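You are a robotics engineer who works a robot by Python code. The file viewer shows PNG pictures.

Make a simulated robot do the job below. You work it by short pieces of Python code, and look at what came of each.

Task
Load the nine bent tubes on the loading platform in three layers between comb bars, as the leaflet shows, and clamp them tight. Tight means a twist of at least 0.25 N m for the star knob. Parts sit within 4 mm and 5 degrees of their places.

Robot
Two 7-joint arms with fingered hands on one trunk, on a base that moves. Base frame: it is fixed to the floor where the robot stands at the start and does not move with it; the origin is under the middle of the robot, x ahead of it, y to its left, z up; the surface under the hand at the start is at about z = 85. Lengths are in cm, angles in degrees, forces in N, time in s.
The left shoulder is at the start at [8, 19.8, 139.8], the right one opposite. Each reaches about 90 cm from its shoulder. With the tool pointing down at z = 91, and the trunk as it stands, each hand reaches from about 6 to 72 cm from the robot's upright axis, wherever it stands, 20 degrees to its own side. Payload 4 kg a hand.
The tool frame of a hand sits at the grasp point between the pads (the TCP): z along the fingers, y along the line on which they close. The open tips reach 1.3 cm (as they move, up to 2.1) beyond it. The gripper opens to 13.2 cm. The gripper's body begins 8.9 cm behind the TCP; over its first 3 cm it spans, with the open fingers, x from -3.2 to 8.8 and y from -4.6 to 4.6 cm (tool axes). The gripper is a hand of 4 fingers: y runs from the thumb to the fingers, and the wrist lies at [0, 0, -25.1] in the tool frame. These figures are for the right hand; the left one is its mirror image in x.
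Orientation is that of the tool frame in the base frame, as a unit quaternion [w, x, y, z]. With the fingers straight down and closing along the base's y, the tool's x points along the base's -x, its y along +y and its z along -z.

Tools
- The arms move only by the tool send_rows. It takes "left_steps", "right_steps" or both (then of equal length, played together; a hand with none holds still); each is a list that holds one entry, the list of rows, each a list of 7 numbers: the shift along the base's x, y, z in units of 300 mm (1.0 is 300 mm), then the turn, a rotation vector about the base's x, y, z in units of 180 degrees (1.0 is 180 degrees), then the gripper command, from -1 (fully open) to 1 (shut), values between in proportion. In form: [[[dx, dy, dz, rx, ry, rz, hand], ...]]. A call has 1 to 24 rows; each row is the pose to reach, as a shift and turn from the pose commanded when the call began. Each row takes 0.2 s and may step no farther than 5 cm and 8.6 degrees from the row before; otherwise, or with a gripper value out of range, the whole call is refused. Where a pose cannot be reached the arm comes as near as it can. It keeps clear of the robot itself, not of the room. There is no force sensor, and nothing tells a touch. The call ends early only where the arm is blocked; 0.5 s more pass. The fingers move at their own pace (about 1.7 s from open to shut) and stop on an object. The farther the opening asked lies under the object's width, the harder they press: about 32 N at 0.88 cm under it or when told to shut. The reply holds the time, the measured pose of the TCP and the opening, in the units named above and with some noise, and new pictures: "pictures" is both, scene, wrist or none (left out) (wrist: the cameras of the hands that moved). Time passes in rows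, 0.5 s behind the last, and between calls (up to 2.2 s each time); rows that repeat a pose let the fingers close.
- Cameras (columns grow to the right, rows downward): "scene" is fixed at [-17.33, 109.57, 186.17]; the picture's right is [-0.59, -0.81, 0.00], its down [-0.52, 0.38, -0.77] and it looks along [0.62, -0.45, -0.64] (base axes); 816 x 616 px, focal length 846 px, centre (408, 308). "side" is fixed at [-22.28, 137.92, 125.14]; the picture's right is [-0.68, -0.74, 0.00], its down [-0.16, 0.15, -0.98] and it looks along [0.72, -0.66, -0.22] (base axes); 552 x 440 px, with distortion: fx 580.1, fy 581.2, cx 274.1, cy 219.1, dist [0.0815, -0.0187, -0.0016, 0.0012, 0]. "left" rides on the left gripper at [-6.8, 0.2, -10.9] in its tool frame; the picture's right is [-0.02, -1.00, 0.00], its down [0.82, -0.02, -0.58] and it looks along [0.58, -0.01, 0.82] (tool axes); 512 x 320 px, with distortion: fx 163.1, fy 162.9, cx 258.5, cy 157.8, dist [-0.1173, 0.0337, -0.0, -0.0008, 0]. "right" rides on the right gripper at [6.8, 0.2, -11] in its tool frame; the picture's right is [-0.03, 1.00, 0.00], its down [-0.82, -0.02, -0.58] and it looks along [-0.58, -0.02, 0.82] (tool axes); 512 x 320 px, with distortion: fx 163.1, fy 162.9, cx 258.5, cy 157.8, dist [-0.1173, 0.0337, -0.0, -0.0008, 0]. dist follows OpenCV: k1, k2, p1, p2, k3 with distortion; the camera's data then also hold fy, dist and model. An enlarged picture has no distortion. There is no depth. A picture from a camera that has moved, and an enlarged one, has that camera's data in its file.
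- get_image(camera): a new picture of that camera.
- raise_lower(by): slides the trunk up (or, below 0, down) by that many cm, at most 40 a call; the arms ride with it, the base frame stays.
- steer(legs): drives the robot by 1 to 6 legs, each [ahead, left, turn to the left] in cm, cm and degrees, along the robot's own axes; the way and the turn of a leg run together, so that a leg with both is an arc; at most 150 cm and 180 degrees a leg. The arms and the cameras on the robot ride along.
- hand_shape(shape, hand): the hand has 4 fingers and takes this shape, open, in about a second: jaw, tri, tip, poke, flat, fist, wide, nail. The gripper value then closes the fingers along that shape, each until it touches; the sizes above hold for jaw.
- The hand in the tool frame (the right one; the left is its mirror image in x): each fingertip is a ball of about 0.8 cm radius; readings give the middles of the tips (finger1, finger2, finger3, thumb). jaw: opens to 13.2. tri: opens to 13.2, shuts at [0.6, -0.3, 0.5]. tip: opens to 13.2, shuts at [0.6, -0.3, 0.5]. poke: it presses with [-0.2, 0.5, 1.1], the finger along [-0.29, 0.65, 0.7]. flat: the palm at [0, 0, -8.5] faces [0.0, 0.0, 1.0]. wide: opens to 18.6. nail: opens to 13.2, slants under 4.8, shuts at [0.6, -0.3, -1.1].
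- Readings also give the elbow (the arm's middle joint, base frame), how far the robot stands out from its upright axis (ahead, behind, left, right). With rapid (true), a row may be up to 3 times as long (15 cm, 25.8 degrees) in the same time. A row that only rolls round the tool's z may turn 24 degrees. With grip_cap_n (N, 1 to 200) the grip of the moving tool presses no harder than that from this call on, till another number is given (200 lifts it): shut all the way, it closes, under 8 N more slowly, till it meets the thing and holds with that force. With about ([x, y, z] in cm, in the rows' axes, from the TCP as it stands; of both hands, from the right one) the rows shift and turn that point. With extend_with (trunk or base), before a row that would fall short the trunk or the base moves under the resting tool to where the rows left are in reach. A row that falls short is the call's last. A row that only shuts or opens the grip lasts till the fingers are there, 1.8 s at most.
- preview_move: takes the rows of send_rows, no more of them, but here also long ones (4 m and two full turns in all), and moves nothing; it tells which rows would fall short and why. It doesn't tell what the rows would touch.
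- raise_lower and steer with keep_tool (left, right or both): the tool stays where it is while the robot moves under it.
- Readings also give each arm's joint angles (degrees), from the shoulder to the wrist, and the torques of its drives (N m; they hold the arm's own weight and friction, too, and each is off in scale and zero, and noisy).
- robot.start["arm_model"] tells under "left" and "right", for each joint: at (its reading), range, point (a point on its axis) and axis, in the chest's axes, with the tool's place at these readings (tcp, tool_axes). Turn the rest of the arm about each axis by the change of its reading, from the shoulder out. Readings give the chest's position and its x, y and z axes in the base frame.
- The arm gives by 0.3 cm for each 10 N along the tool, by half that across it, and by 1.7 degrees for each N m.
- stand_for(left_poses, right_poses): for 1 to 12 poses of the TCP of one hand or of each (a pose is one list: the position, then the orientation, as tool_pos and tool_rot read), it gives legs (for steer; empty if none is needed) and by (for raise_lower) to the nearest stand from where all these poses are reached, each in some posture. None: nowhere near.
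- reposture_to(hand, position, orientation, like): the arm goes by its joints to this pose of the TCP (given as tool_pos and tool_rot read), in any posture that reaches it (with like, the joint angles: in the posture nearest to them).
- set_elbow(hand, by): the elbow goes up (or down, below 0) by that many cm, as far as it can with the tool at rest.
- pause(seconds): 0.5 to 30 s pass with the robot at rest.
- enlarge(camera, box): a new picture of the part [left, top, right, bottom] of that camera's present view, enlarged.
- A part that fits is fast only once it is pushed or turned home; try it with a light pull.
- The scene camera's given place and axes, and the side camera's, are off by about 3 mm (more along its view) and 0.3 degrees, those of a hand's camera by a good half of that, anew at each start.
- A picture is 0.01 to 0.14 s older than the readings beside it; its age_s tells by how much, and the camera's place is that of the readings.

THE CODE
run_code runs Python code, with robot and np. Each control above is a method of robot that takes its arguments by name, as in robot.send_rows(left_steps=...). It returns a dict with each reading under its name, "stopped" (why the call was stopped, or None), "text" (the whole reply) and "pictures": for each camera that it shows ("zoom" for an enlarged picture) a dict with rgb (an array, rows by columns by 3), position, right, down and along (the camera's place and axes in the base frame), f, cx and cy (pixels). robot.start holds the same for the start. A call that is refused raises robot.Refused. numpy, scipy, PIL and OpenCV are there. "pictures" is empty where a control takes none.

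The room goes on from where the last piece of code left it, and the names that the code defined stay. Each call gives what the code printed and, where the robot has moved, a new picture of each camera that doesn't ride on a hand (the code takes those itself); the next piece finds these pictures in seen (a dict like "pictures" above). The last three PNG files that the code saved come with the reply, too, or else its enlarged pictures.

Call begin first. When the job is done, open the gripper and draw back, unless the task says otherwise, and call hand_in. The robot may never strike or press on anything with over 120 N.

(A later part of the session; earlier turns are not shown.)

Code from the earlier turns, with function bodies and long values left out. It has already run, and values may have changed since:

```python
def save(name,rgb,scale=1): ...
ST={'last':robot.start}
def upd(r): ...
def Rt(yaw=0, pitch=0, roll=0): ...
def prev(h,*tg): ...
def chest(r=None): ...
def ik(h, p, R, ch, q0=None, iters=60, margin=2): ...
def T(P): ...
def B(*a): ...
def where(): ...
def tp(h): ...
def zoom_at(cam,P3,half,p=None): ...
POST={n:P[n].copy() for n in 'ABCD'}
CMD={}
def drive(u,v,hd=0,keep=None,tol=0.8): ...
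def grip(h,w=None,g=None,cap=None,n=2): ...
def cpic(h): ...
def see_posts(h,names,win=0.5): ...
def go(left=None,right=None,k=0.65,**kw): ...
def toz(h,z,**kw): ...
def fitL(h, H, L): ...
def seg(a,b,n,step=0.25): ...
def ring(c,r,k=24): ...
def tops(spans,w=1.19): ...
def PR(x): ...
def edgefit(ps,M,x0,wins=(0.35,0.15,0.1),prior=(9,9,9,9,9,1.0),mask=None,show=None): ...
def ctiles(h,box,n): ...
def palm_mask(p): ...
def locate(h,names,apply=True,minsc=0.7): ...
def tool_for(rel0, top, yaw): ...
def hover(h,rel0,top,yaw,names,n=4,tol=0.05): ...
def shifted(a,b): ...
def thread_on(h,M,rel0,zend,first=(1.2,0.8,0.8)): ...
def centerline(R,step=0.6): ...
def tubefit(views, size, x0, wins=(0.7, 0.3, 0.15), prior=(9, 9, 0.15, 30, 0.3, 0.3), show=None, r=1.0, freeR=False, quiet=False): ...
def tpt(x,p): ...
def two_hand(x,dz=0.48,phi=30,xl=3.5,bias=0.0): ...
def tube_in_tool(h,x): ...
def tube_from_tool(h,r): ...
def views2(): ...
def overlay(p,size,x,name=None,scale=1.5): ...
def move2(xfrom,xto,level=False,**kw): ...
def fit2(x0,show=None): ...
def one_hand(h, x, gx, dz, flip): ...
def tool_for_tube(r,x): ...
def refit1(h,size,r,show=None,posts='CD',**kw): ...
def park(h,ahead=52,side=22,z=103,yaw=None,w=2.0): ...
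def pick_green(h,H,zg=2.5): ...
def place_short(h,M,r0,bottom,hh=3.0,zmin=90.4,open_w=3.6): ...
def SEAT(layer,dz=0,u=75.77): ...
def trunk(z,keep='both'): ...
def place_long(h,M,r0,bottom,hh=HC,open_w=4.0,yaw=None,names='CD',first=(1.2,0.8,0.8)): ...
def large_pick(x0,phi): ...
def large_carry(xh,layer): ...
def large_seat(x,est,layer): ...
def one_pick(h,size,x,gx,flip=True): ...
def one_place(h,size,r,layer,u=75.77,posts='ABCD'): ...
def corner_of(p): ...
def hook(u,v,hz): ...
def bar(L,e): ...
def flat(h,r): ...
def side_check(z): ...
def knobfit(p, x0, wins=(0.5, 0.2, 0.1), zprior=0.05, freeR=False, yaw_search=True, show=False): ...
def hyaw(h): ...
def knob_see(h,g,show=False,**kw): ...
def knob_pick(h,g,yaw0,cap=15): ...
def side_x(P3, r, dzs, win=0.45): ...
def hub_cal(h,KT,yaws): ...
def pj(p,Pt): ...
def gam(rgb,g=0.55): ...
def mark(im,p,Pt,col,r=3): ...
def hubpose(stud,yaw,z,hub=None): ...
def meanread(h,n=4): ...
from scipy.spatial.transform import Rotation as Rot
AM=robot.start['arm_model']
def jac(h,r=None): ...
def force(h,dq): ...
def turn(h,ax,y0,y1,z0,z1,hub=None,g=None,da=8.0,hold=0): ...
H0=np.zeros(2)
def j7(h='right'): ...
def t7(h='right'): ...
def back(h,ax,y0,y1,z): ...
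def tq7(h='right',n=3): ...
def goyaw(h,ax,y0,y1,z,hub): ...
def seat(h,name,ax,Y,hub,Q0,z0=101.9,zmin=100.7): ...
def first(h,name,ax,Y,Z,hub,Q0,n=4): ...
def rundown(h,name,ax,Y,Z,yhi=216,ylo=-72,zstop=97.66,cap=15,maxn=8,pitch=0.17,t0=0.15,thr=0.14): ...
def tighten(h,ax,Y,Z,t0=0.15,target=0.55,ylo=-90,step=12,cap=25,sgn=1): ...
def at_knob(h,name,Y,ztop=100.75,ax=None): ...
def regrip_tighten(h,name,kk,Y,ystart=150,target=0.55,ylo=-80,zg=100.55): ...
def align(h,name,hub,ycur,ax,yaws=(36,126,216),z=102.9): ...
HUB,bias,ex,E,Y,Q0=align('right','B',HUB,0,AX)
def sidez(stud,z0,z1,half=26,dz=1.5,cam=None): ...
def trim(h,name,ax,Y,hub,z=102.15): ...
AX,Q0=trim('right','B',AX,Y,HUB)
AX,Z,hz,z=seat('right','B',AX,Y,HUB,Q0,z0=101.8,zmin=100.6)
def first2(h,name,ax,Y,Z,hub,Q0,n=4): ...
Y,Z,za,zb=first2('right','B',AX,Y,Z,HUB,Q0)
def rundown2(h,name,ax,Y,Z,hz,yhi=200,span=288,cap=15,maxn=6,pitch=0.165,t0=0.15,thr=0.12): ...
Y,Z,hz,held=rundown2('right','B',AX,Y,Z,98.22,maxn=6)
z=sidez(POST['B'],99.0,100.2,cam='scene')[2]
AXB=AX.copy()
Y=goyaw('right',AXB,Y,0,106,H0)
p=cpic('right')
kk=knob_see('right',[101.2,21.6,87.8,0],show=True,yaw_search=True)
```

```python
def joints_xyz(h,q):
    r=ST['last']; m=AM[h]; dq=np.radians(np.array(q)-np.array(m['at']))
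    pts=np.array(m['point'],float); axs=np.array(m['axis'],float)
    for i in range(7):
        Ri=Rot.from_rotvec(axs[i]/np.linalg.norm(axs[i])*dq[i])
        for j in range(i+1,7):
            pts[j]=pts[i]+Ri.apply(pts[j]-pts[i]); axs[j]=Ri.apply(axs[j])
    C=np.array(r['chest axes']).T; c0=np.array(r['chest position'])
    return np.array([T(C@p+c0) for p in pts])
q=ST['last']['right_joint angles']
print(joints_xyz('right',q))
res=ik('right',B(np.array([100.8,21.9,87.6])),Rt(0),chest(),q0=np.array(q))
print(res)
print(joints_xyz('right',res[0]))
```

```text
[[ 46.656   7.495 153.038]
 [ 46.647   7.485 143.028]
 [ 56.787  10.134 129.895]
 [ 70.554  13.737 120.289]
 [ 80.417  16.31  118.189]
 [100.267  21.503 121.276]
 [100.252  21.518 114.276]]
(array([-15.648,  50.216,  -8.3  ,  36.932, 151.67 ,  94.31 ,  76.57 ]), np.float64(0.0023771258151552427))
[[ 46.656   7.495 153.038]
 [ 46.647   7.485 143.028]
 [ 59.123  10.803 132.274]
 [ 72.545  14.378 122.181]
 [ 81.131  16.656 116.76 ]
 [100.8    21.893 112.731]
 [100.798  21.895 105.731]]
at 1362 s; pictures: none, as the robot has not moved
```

```python
KT,KY=knob_pick('right',list(kk[0][:2]),0)
print(KT,KY,ST['last']['right_gripper_width'],hyaw('right'),j7())
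toz('right',105.5)
go(right=(B(np.array([96,24,105.5])),Rt(0)))
drive(33,26)
print(where(),tp('right'),tp('left'))
go(right=(B(np.array([89.5,25.3,104.5])),Rt(0)))
upd(robot.pause(seconds=0.5))
r2=see_posts('right','A')
p=cpic('right'); save('b.png',p['rgb'],2)
z=zoom_at('side',B(POST['A']+np.array([2,0,2.5])),40); save('c.png',gam(z['rgb'],0.7),1.3)
```

```text
knob [100.84  21.93  87.81  47.41] inliers 120
  knob [100.73  21.87  87.7   47.3 ] inliers 111
R at [100.8   21.95  87.64] err [0.06 0.08 0.19] [ 0.1 -0.1  0.2] w 5.02 J [-15.8, 47.2, -6.1, 39.9, 150.7, 96.7, 82.3]
  knob [100.78  21.81  87.78  47.25] inliers 98
  in tool before [-0.02 -0.11 -0.21]
[2.13] [[1.83, 1.51, 0.39], [-1.75, 1.78, 0.49], [-1.74, -1.73, 0.54], [1.92, -1.65, 0.41]]
[[1.83, 1.51, 0.39], [-1.79, 1.65, 0.47], [-1.74, -1.73, 0.54], [1.92, -1.65, 0.41]]
  knob [100.63  21.68  92.88  44.54] inliers 79
  in tool after [ 0.03 -0.18 -0.31] lobe rel 51.1
[ 0.034 -0.184 -0.314] 51.0567974244986 2.08 -6.513835235631586 74.7
R at [100.66  21.93 105.65] err [-0.03  0.06  0.15] [ 0.  -0.2  0.1] w 2.02 J [-15.8, 36.1, 18.9, 56.9, 121.8, 145.6, 53.3]
R at [ 95.98  24.04 105.33] err [-0.02  0.04 -0.17] [-0.1  0.3 -0.2] w 2.03 J [-19.4, 24.5, 29.7, 61.2, 113.6, 155.3, 42.5]
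robot at [32.916 25.651 -0.45 ] chest z 143.01
[32.916 25.651 -0.45 ] [ 89.329  22.654 105.72 ] [ 82.602  64.941 100.9  ]
R at [ 90.16  25.33 104.16] err [ 0.66  0.03 -0.34] [-0.1  0.3 -0.2] w 2.02 J [-22.1, 28.9, 22.7, 61.8, 118.3, 149.9, 49.8]
  post A [85.11 25.09 98.93] d [-0.12 -0.22] r 0.399 sc 1.12
at 1376 s; pictures: scene, side, a.png, b.png, c.png
```

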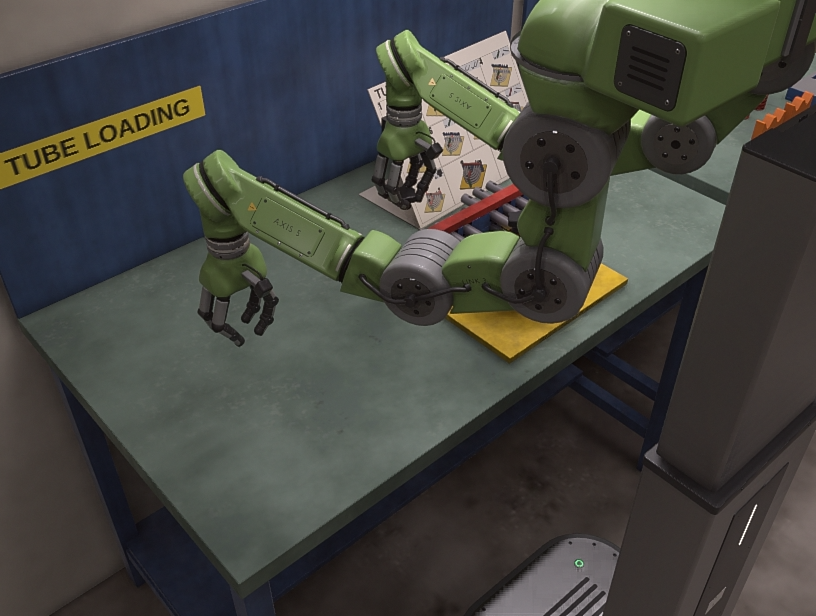

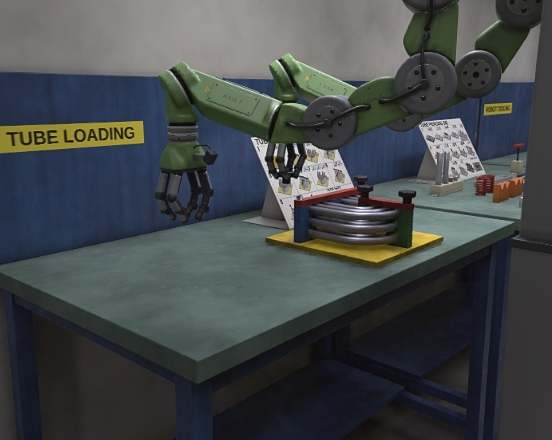

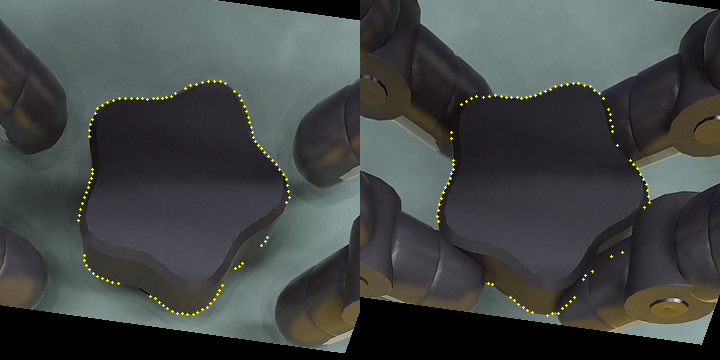

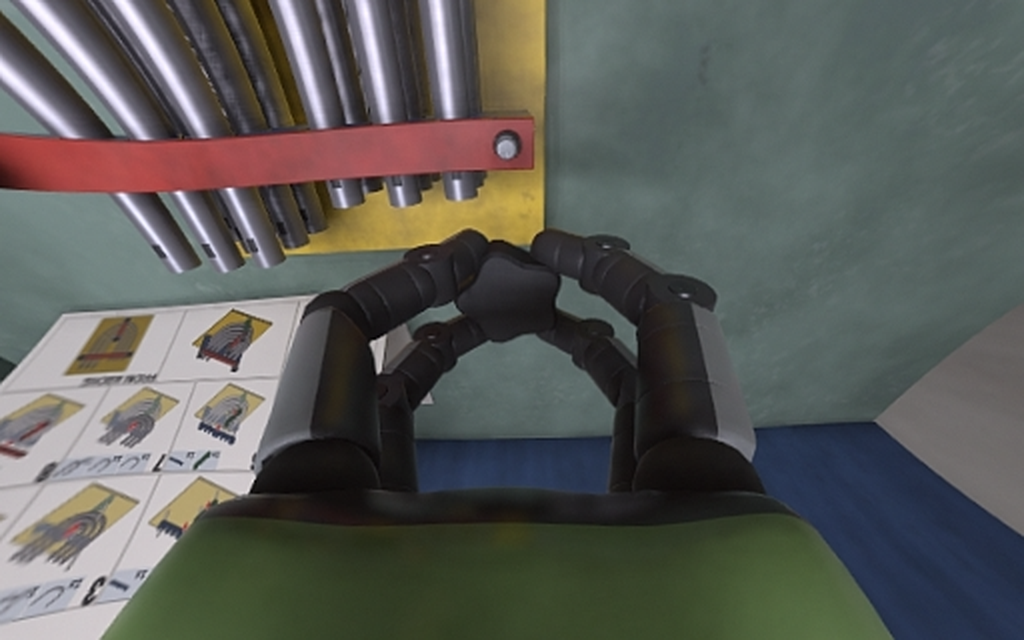

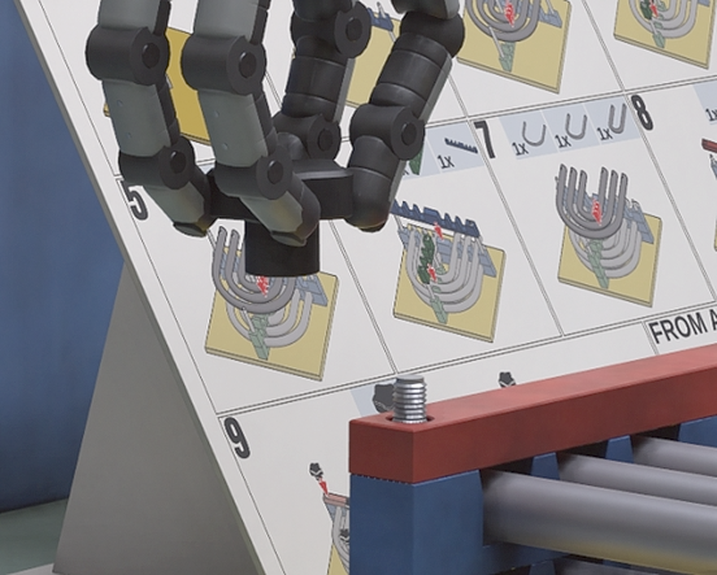

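```python
for i in range(3):
    go(right=(B(np.array([89.5,25.3,104.5])),Rt(0)),quiet=True)
    r2=see_posts('right','A'); print(tp('right'))
SDZ=[-0.15,-0.3,-0.45,-0.6,-0.75]
HUB=np.array([0.03,-0.2]); AX=np.array([85.2,25.25])
go(right=hubpose(AX,0,104.0),quiet=True); go(right=hubpose(AX,0,102.9),quiet=True); go(right=hubpose(AX,0,102.9))
HUB,bias,ex,E,Y,Q0=align('right','A',HUB,0,AX)
print(HUB,j7())
hz,g_,z=sidez(POST['A'],99.4,100.8); print(hz,g_); save('b.png',gam(z['rgb'],0.7),1.3)
```

```text
post A [85.2  25.19 98.93] d [-0.04 -0.12] r 0.398 sc 1.08
[ 89.594  25.381 104.47 ]
  post A [85.19 25.19 98.93] d [-0.04 -0.12] r 0.401 sc 1.09
[ 89.55   25.245 104.58 ]
  post A [85.24 25.21 98.93] d [ 0.  -0.1] r 0.398 sc 1.06
[ 89.504  25.29  104.29 ]
R at [ 85.17  25.39 102.83] err [-0.06 -0.06 -0.07] [ 0.1 -0.   0.1] w 1.97 J [-24.2, 15.8, 30.6, 69.8, 112.6, 156.6, 46.0]
stud off [[0.04 0.06 0.06 0.05 0.04]
 [0.42 0.41 0.41 0.41 0.42]] [-0.773 -0.634  0.   ]
36 hub off [0.02 0.02 0.02 0.02] [1.09 1.09 1.09 1.09] read err [-0.079  0.025 -0.02 ]
126 hub off [0.12 0.12 0.12 0.12] [1.09 1.09 1.09 1.09] read err [-0.02   0.024  0.11 ]
216 hub off [0.02 0.02 0.03 0.03] [1.08 1.09 1.09 1.09] read err [-0.117 -0.144 -0.08 ]
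dhub, bias [ 0.041  0.152 -0.084] mean err [-0.072 -0.032  0.003]
[ 0.071 -0.048] -151.1
100.28000000000048 1.7893076422746539
at 1392 s; pictures: scene, side, b.png
```

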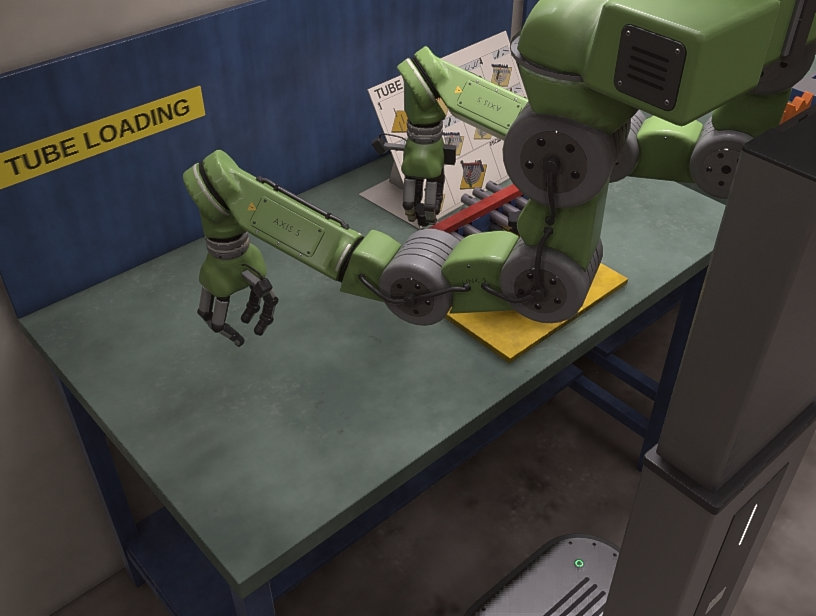

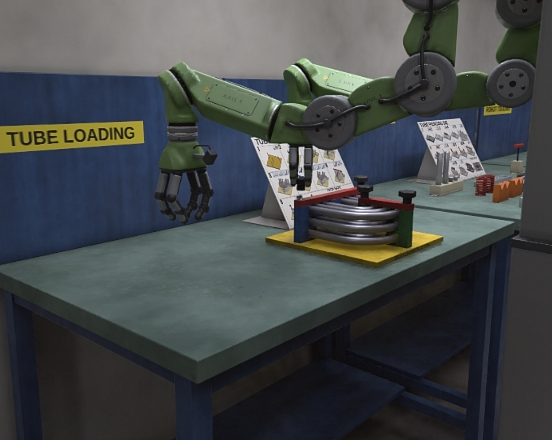

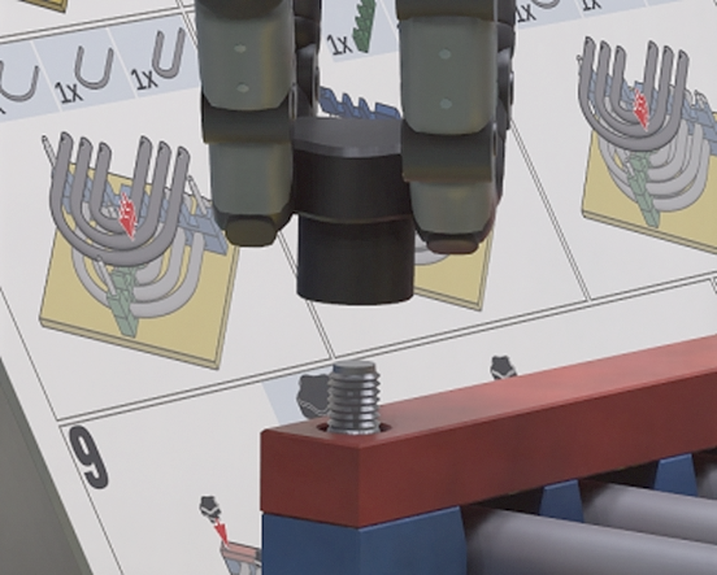

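```python
AX,Q0=trim('right','A',AX,Y,HUB)
AX,Z,hz,z=seat('right','A',AX,Y,HUB,Q0,z0=101.8,zmin=100.55)
print(AX,Z,hz); save('a.png',gam(z['rgb'],0.7),1.3)
if hz<98.55:
    Y,Z,ok,z=first('right','A',AX,Y,Z,HUB,Q0)
    print(ok); save('b.png',gam(z['rgb'],0.7),1.3)
```

```text
trim [85.2  25.25] e 0.07 [ 85.031  25.188 102.15 ]
 trim [85.243 25.286] e 0.01 [ 85.232  25.187 102.1  ]
 seat 101.80 [ 85.101  25.281 101.675] hub z 99.08 (1.45) F [ 0.078  0.12  -0.128]
 seat 101.60 [ 85.275  25.213 101.61 ] hub z 98.86 (0.67) F [ 0.009  0.068 -0.047]
 seat 101.40 [ 85.191  25.272 101.37 ] hub z 98.67 (0.68) F [-0.011  0.091 -0.041]
 seat 101.20 [ 85.269  25.053 101.315] hub z 98.54 (0.71) F [2.449 0.399 0.05 ]
 seat 101.05 [ 85.23   25.168 101.06 ] hub z 98.37 (0.71) F [ 3.148  0.799 -0.607]
 seat 100.90 [ 85.228  25.148 101.065] hub z 98.37 (0.72) F [ 0.1   -0.457 -2.548]
 seat 100.75 [ 85.228  25.148 101.02 ] hub z 98.37 (0.72) F [ 0.246 -0.334 -6.094]
[85.159 25.268] 100.74999999999997 98.37000000000027
144 [ 85.172  25.184 101.03 ] t7 0.22 hub z 98.35 (0.84) 2.04 F [-0.691  1.494 -7.167] -81.9
72 [ 85.141  25.277 100.96 ] t7 0.19 hub z 98.32 (0.85) 2.04 F [ 1.994  3.885 -8.241] -14.1
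0 [ 85.321  25.269 100.89 ] t7 0.23 hub z 98.29 (0.91) 2.03 F [ 3.1    2.51  -9.728] 52.8
-72 [ 85.366  25.214 100.87 ] t7 0.21 hub z 98.25 (0.84) 2.03 F [ 4.762  3.752 -9.448] 119.7
pull [ 85.174  25.203 100.95 ] hub z 98.25 [-3.572 -3.947 15.102]
True
at 1419 s; pictures: scene, side, a.png, b.png
```

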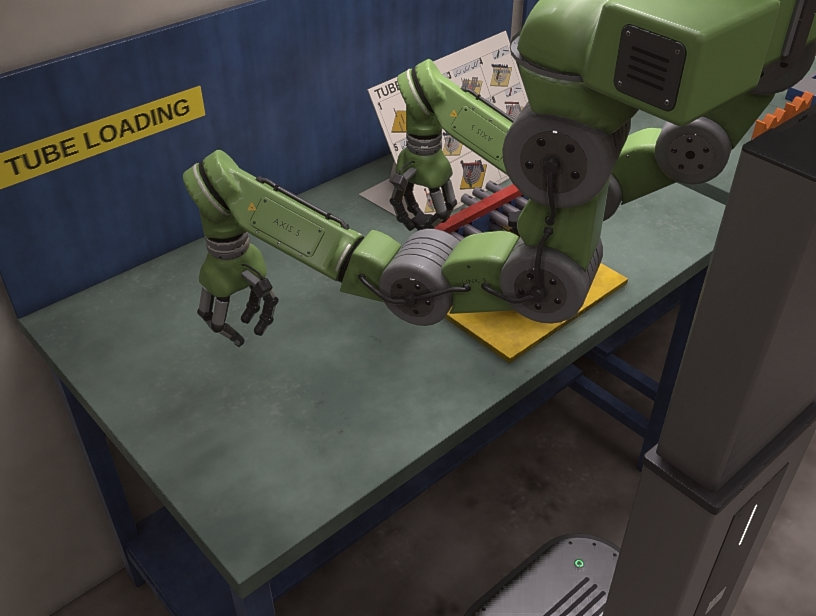

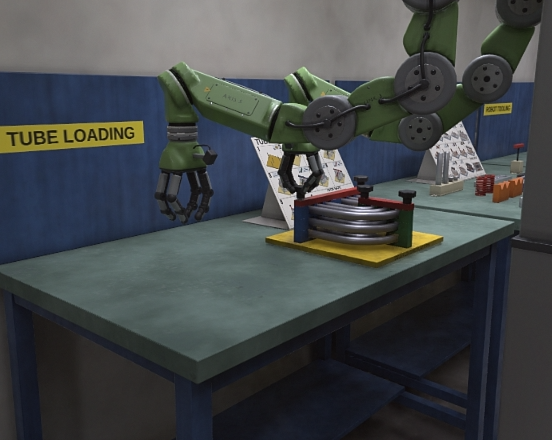

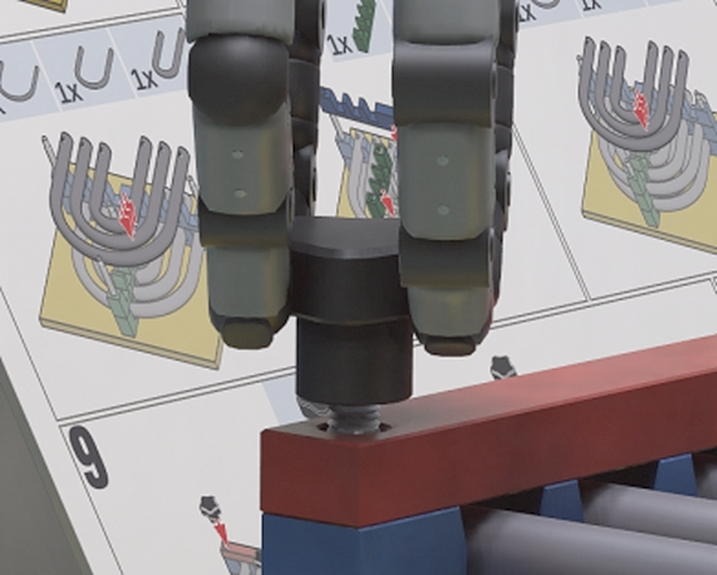

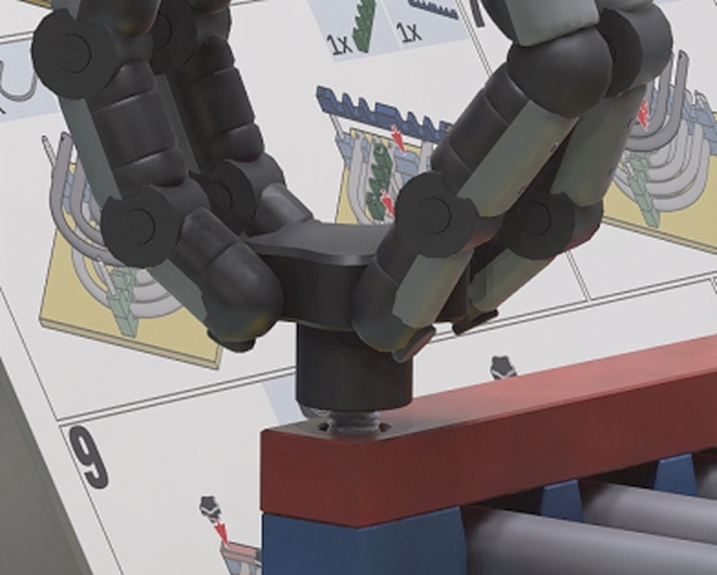

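```python
grip('right',w=6.0); go(right=hubpose(AX,Y,Z+0.2,H0),k=0,quiet=True); Z+=0.2
Y,Z,hz,held=rundown2('right','A',AX,Y,Z,98.25,maxn=6)
print(Y,Z,hz,held,sidez(POST['A'],97.45,98.3)[:2])
if held:
    Y,t=tighten('right',AX,Y,Z,step=10,ylo=-100)
    grip('right',w=6.0); print('open',tq7())
hz,g_,z=sidez(POST['A'],97.45,98.3); print(hz); save('b.png',gam(z['rgb'],0.7),1.3)
kA=knob_see('right',[AX[0],AX[1],100.75,0],show=True,yaw_search=True); save('a.png',kA[1]); AXA=AX.copy()
```

```text
knob [ 85.09  25.18 101.35  52.62] inliers 90
stroke 0 from 179 w 2.38 [0.2, 0.14, 0.12, 0.14, 0.24] est hz 98.12 TCP [ 85.247  25.236 101.03 ] J7 153.9
  knob [ 85.1   25.23 101.22  50.41] inliers 76
stroke 1 from 176 w 2.09 [0.14, 0.15, 0.15, 0.12, 0.15] est hz 97.99 TCP [ 85.162  25.285 100.89 ] J7 155.5
  knob [ 85.09  25.24 100.95  47.77] inliers 75
stroke 2 from 210 w 1.94 [0.14, 0.13, 0.2, 0.19, 0.18] est hz 97.85 TCP [ 85.065  25.224 100.97 ] J7 124.0
  knob [ 85.14  25.29 100.91  46.02] inliers 83
stroke 3 from 208 w 1.57 [0.21, 0.16, 0.15, 0.21, 0.21, 0.2, 0.13, 0.19] est hz 97.72 TCP [ 85.085  25.323 100.65 ] J7 126.3
  knob [ 85.1   25.28 100.81  45.4 ] inliers 75
stroke 4 from 207 w 1.84 [0.14, 0.19, 0.36] est hz 97.69 TCP [ 85.346  25.317 100.55 ] J7 -76.2
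135.40032731434056 100.56900000000003 97.68900000000004 True (np.float64(97.72000000000017), np.float64(0.6986317285290919))
[(np.float64(135.40032731434056), 0.19), (np.float64(125.40032731434056), 0.22, 1.72), (np.float64(115.40032731434056), 0.26, 1.73), (np.float64(105.40032731434056), 0.24, 1.73), (np.float64(95.40032731434056), 0.33, 1.73), (np.float64(85.40032731434056), 0.34, 1.71), (np.float64(75.40032731434056), 0.42, 1.71), (np.float64(65.40032731434056), 0.68, 1.69)]
open 0.14
97.70000000000016
  knob [ 85.2   25.23 100.69  54.9 ] inliers 100
at 1498 s; pictures: scene, side, b.png, a.png
```

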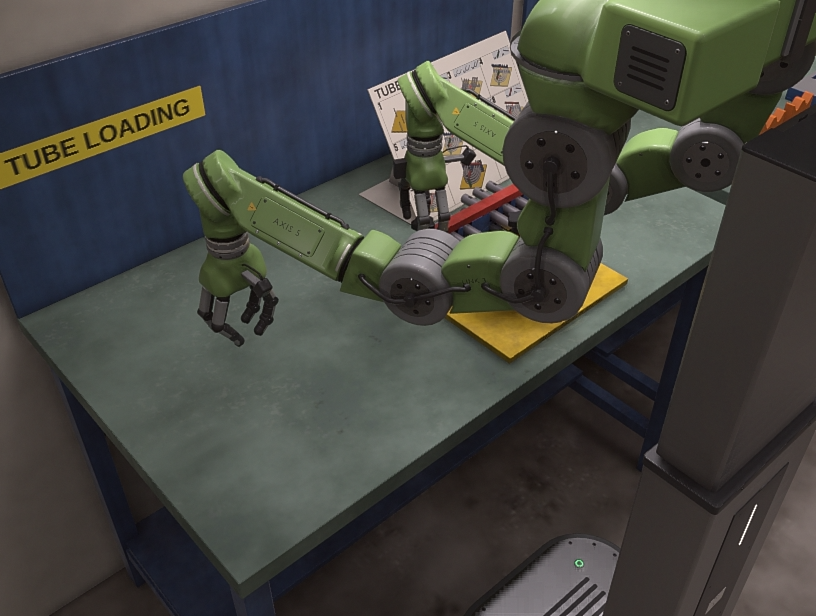

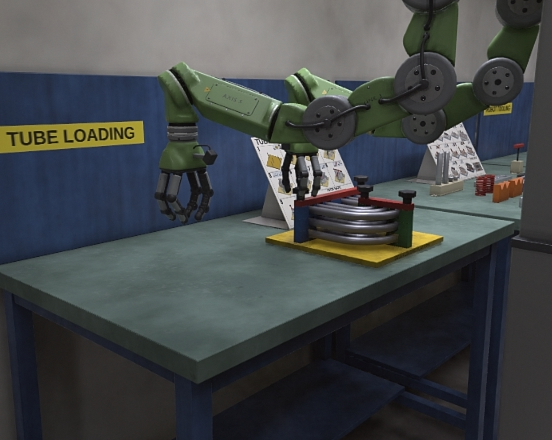

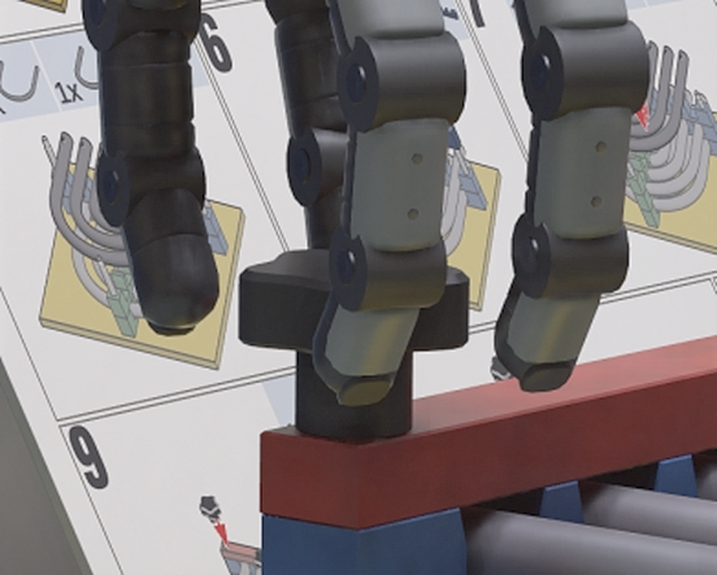

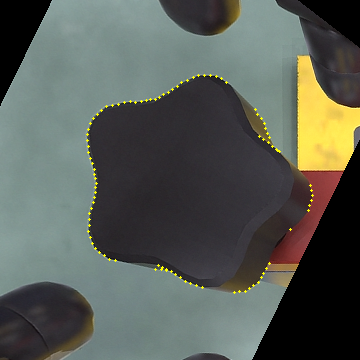

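```python
toz('right',105)
kk=at_knob('right','B',Y)
print(kk[0],j7())
Y,t,kB=regrip_tighten('right','B',kk,Y,ystart=150)
save('a.png',kB[1])
```

```text
R at [ 85.26  25.37 105.15] err [0.1  0.1  0.15] [ 0.1 -0.1  0. ] w 5.97 J [-24.1, 11.1, 45.3, 59.7, 112.7, 156.2, -19.2]
  knob [ 85.23  -2.4  100.82  25.54] inliers 92
[ 85.23   -2.402 100.817  25.543] -47.2
zero 0.15666666666666665 [ 85.256  -2.424 100.33 ]
[(np.float64(115.5430727074805), -0.0), (np.float64(103.5430727074805), 0.13, 1.97), (np.float64(91.5430727074805), 0.17, 1.98), (np.float64(79.5430727074805), 0.22, 1.99), (np.float64(67.5430727074805), 0.23, 1.95), (np.float64(55.543072707480505), 0.28, 1.96), (np.float64(43.543072707480505), 0.32, 1.94), (np.float64(31.543072707480505), 0.78, 1.88)]
open 0.125 hub z 97.90000000000026
  knob [ 85.18  -2.32 100.66  21.87] inliers 83
lobe before/after 25.54307270748051 21.870117070478642 hand turned 84.0
at 1521 s; pictures: scene, side, a.png
```

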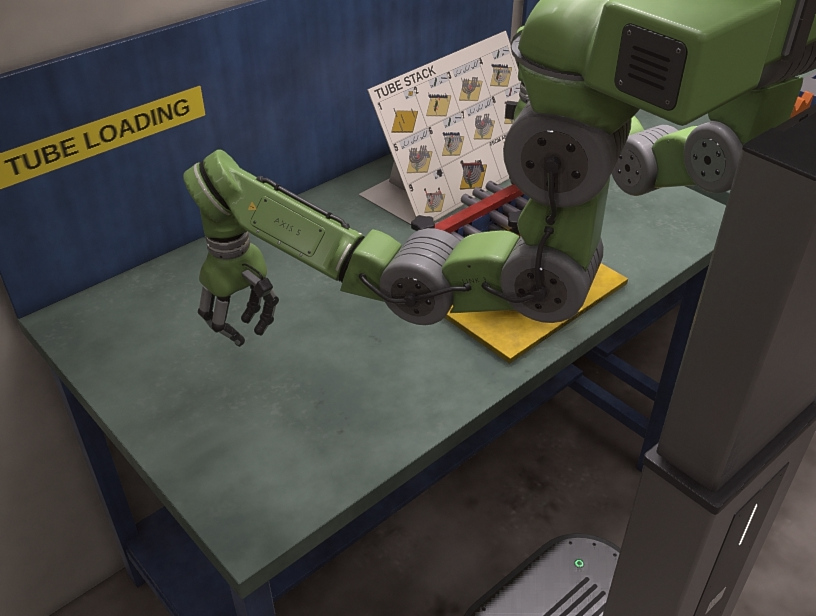

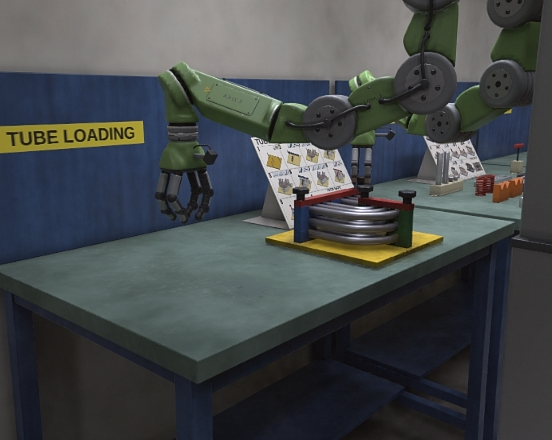

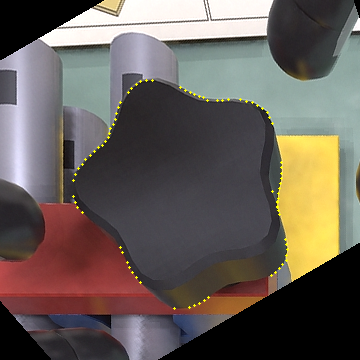

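```python
def test_knob(h,name,kk,Y,target=0.5,zg=100.55):
    ax=kk[0][:2].copy(); y1=kk[0][3]-54; y1+=36*np.round((Y-y1)/36)
    Zc=T(CMD[h][0])[2]
    turn(h,ax,Y,Y,Zc,Zc,H0); Y=goyaw(h,ax,Y,y1,Zc,H0)
    go(**{h:hubpose(ax,Y,zg,H0)},k=0.5,step=1.0,quiet=True)
    k1=knob_see(h,[ax[0],ax[1],100.72,0],show=True,yaw_search=True)
    t0=tq7(h,3)
    grip(h,g=1,cap=25); log=[]; t=0
    while t<target and y1-Y<60:
        turn(h,ax,Y,Y-2.5,zg,zg,H0); Y-=2.5
        t=tq7(h,2)-t0; log.append((round(float(y1-Y),1),round(float(t),2)))
    grip(h,w=6.0)
    k2=knob_see(h,[ax[0],ax[1],100.72,0],show=True,yaw_search=True)
    print(name,log,'lobe before/after %.1f %.1f'%(k1[0][3],k2[0][3]))
    return Y,k2
Y,kB=test_knob('right','B',kB,Y)
toz('right',105)
kk=at_knob('right','A',Y)
Y,kA=test_knob('right','A',kk,Y)
toz('right',106)
```

```text
knob [ 85.22  -2.39 100.73  22.17] inliers 83
  knob [ 85.17  -2.4  100.74  21.74] inliers 89
B [(2.5, 0.17), (5.0, 0.45), (7.5, 0.76)] lobe before/after 22.2 21.7
R at [ 85.24  -2.25 105.15] err [0.06 0.07 0.15] [ 0.   0.  -0.1] w 5.99 J [9.9, 0.8, 55.8, 59.9, 111.1, 158.2, -21.9]
  knob [ 85.21  25.18 100.82  54.86] inliers 106
  knob [ 85.19  25.22 100.81  54.77] inliers 104
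  knob [ 85.25  25.21 100.74  54.55] inliers 109
A [(2.5, 0.28), (5.0, 0.55)] lobe before/after 54.8 54.6
R at [ 85.11  25.28 106.04] err [-0.1   0.1   0.04] [ 0.1 -0.1  0.1] w 6.1 J [-24.0, 12.8, 42.5, 63.1, 105.8, 164.0, 7.0]
at 1547 s; pictures: scene, side, 2907_zoom.png, 2912_zoom.png, 2922_zoom.png
```

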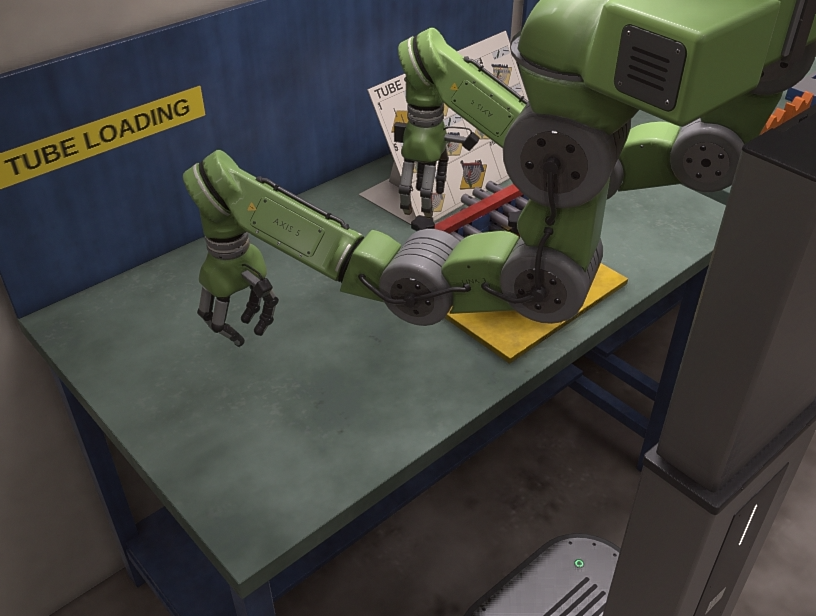

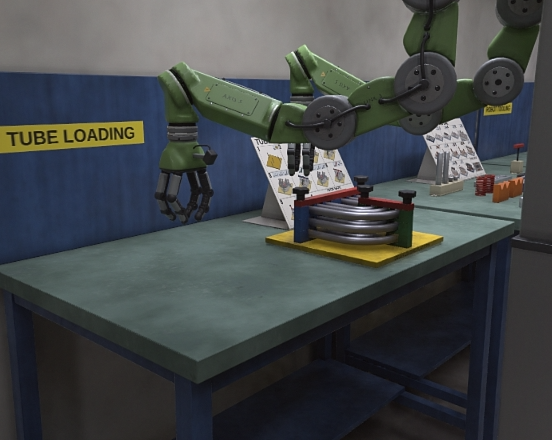

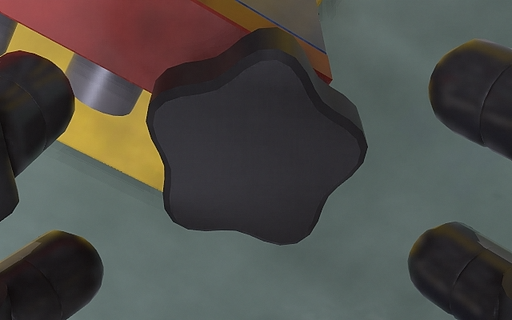

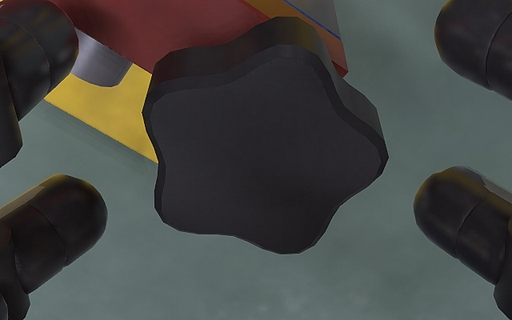

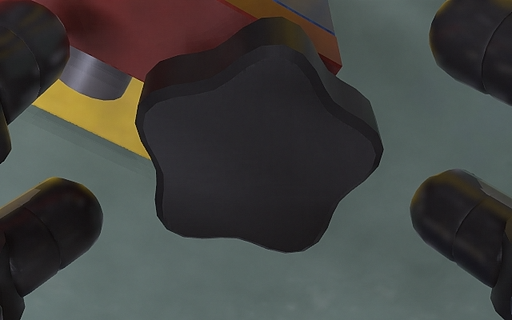

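```python
drive(18.5,7)
print(where(),tp('right'),tp('left'))
Y=hyaw('right')
kk=at_knob('right','C',Y)
Y,kC=test_knob('right','C',kk,Y)
toz('right',105)
kk=at_knob('right','D',Y)
Y,kD=test_knob('right','D',kk,Y)
toz('right',106)
```

```text
robot at [17.963  6.815 -0.85 ] chest z 143.05
[17.963  6.815 -0.85 ] [ 70.277   5.919 106.08 ] [ 68.363  45.701 100.76 ]
R at [ 75.09  11.79 104.27] err [ 0.24  0.36 -0.23] [-0.2  0.1 -0.1] w 6.1 J [-27.7, 35.2, 16.2, 60.4, 121.3, 145.9, 26.4]
  knob [ 74.78  11.4  100.72   8.71] inliers 101
  knob [ 74.87  11.41 100.71   8.55] inliers 97
  knob [ 74.9   11.4  100.64   8.66] inliers 92
C [(2.5, 0.25), (5.0, 0.5), (7.5, 0.79)] lobe before/after 8.6 8.7
R at [ 74.79  11.37 105.08] err [ 0.   -0.02  0.08] [-0.1  0.1 -0.1] w 6.04 J [-27.4, 34.2, 17.5, 61.9, 118.0, 150.0, 35.6]
  knob [ 62.43  11.38 100.86  18.29] inliers 84
  knob [ 62.43  11.42 100.79  18.45] inliers 93
  knob [ 62.42  11.41 100.83  18.07] inliers 91
D [(2.5, 0.23), (5.0, 0.38), (7.5, 0.65)] lobe before/after 18.4 18.1
R at [ 62.67  11.37 105.79] err [ 0.25 -0.01 -0.21] [0.  0.  0.1] w 5.94 J [-34.5, -2.6, 58.4, 62.7, 104.6, 165.1, 19.3]
at 1578 s; pictures: scene, side, 2951_zoom.png, 2956_zoom.png, 2968_zoom.png
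```

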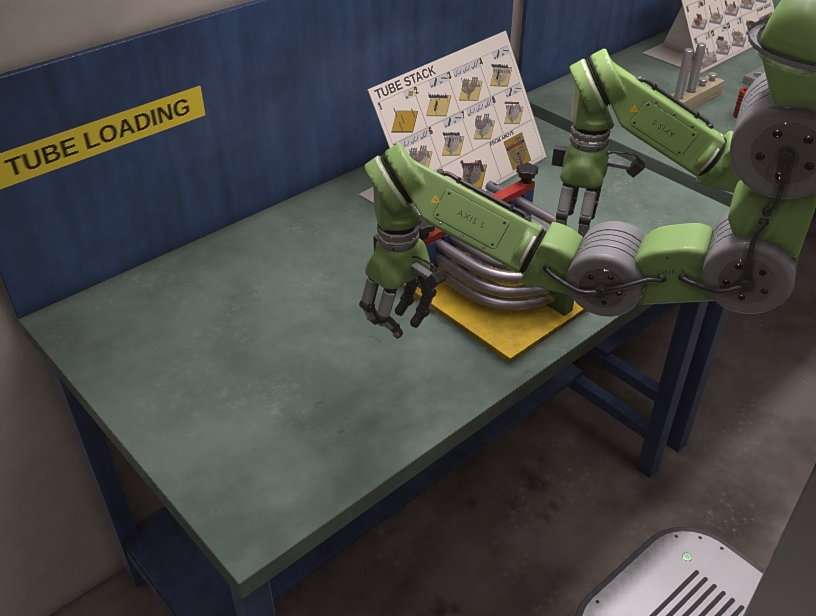

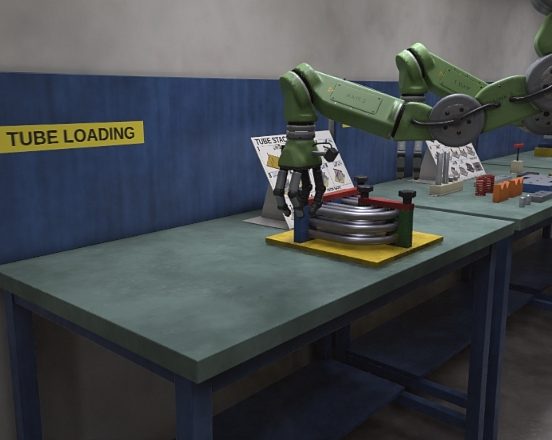

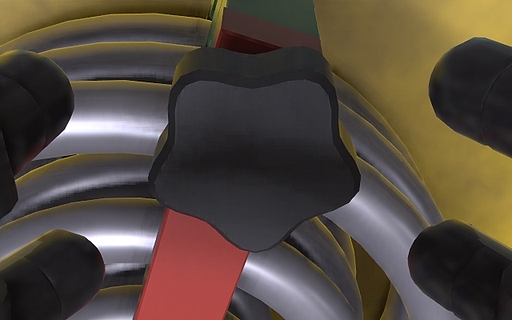

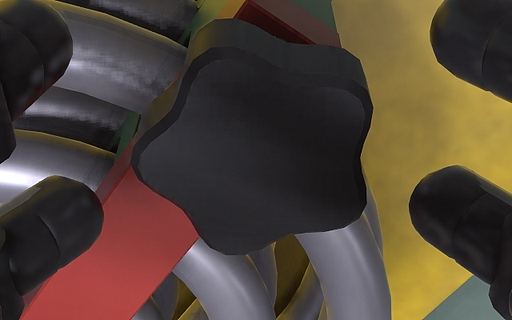

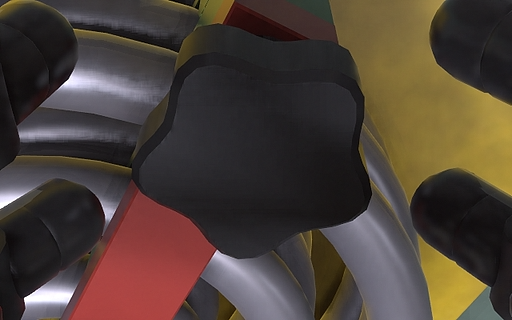

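```python
grip('right',g=-1)
go(right=(B(np.array([72,11.4,108.])),Rt(0)))
go(right=(B(np.array([80,11.4,112.])),Rt(0)))
p=cpic('right'); save('a.png',p['rgb'],2)
z=zoom_at('scene',B(np.array([106,-10,93.])),62); save('b.png',z['rgb'],1.2)
```

```text
R at [ 71.99  11.33 108.16] err [-0.01 -0.07  0.16] [ 0.3 -0.   0.1] w 13.12 J [-28.5, 24.1, 34.9, 59.3, 106.5, 163.6, 43.8]
R at [ 79.97  11.44 111.91] err [-0.03  0.04 -0.09] [-0.1  0.   0.1] w 13.12 J [-25.2, 49.4, 15.0, 49.7, 117.5, 150.7, 51.7]
at 1583 s; pictures: scene, side, a.png, b.png
```

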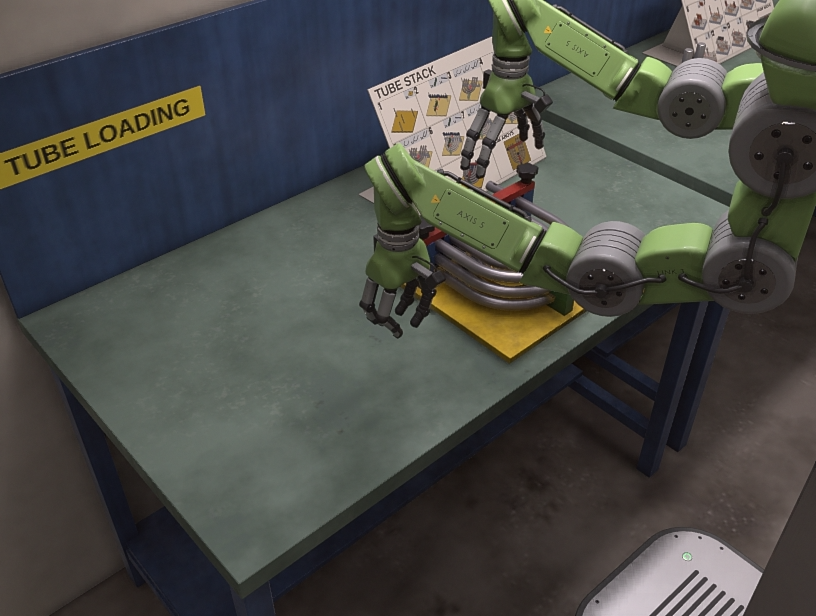

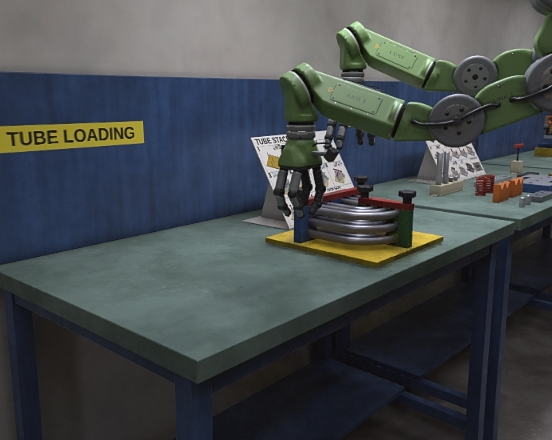

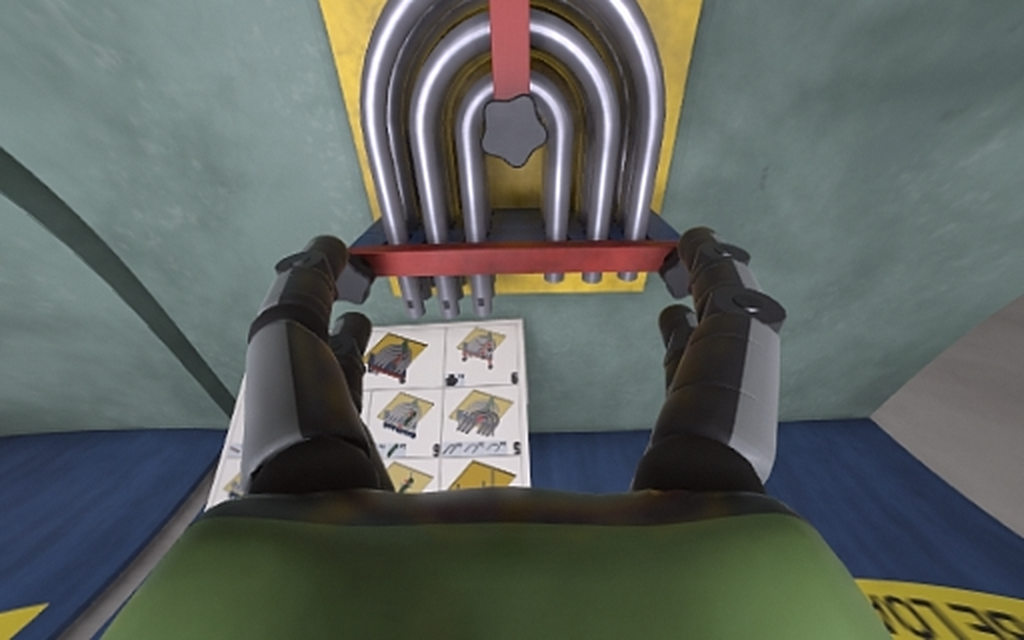

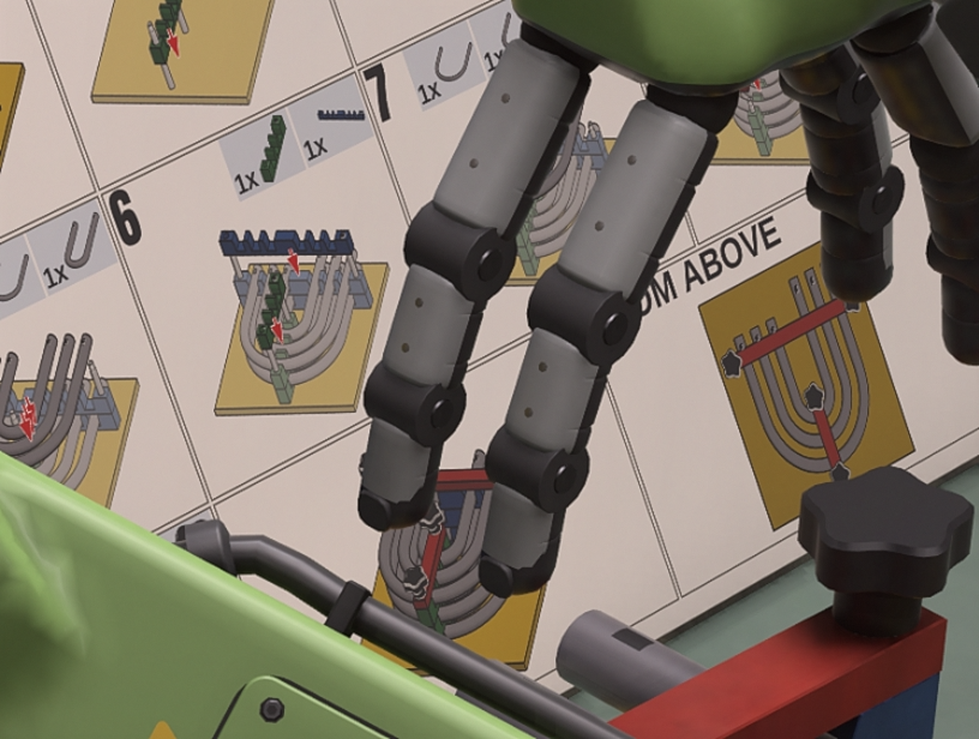

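```python
go(right=(B(np.array([72,-12,110.])),Rt(0)))
toz('left',108)
grip('left',g=-1)
drive(-8,7)
print(where(),tp('right'),tp('left'),ST['last']['left_gripper_width'],ST['last']['right_gripper_width'])
z=zoom_at('side',B(np.array([76,11.4,93.])),100); save('a.png',gam(z['rgb'],0.8),1.8)
z=zoom_at('scene',B(np.array([78,11.4,94.])),150); save('b.png',gam(z['rgb'],0.9),1.3)
z=zoom_at('scene',B(np.array([105,-14,92.])),40); save('c.png',z['rgb'],1.0)
```

```text
R at [ 72.05 -11.97 110.1 ] err [0.05 0.03 0.1 ] [-0.1 -0.1  0.1] w 13.12 J [-2.0, 0.6, 69.5, 48.6, 104.9, 164.9, 15.9]
L at [ 68.44  45.73 107.91] err [ 0.07  0.03 -0.09] [0. 0. 0.] w 2.06 J [25.7, -1.8, 72.1, 43.9, 62.8, -151.1, -52.4]
robot at [-7.742  6.961 -0.25 ] chest z 143.07
[-7.742  6.961 -0.25 ] [ 46.068 -11.212 110.28 ] [ 41.968  46.479 108.07 ] 13.21 13.12
at 1593 s; pictures: scene, side, a.png, b.png, c.png
```

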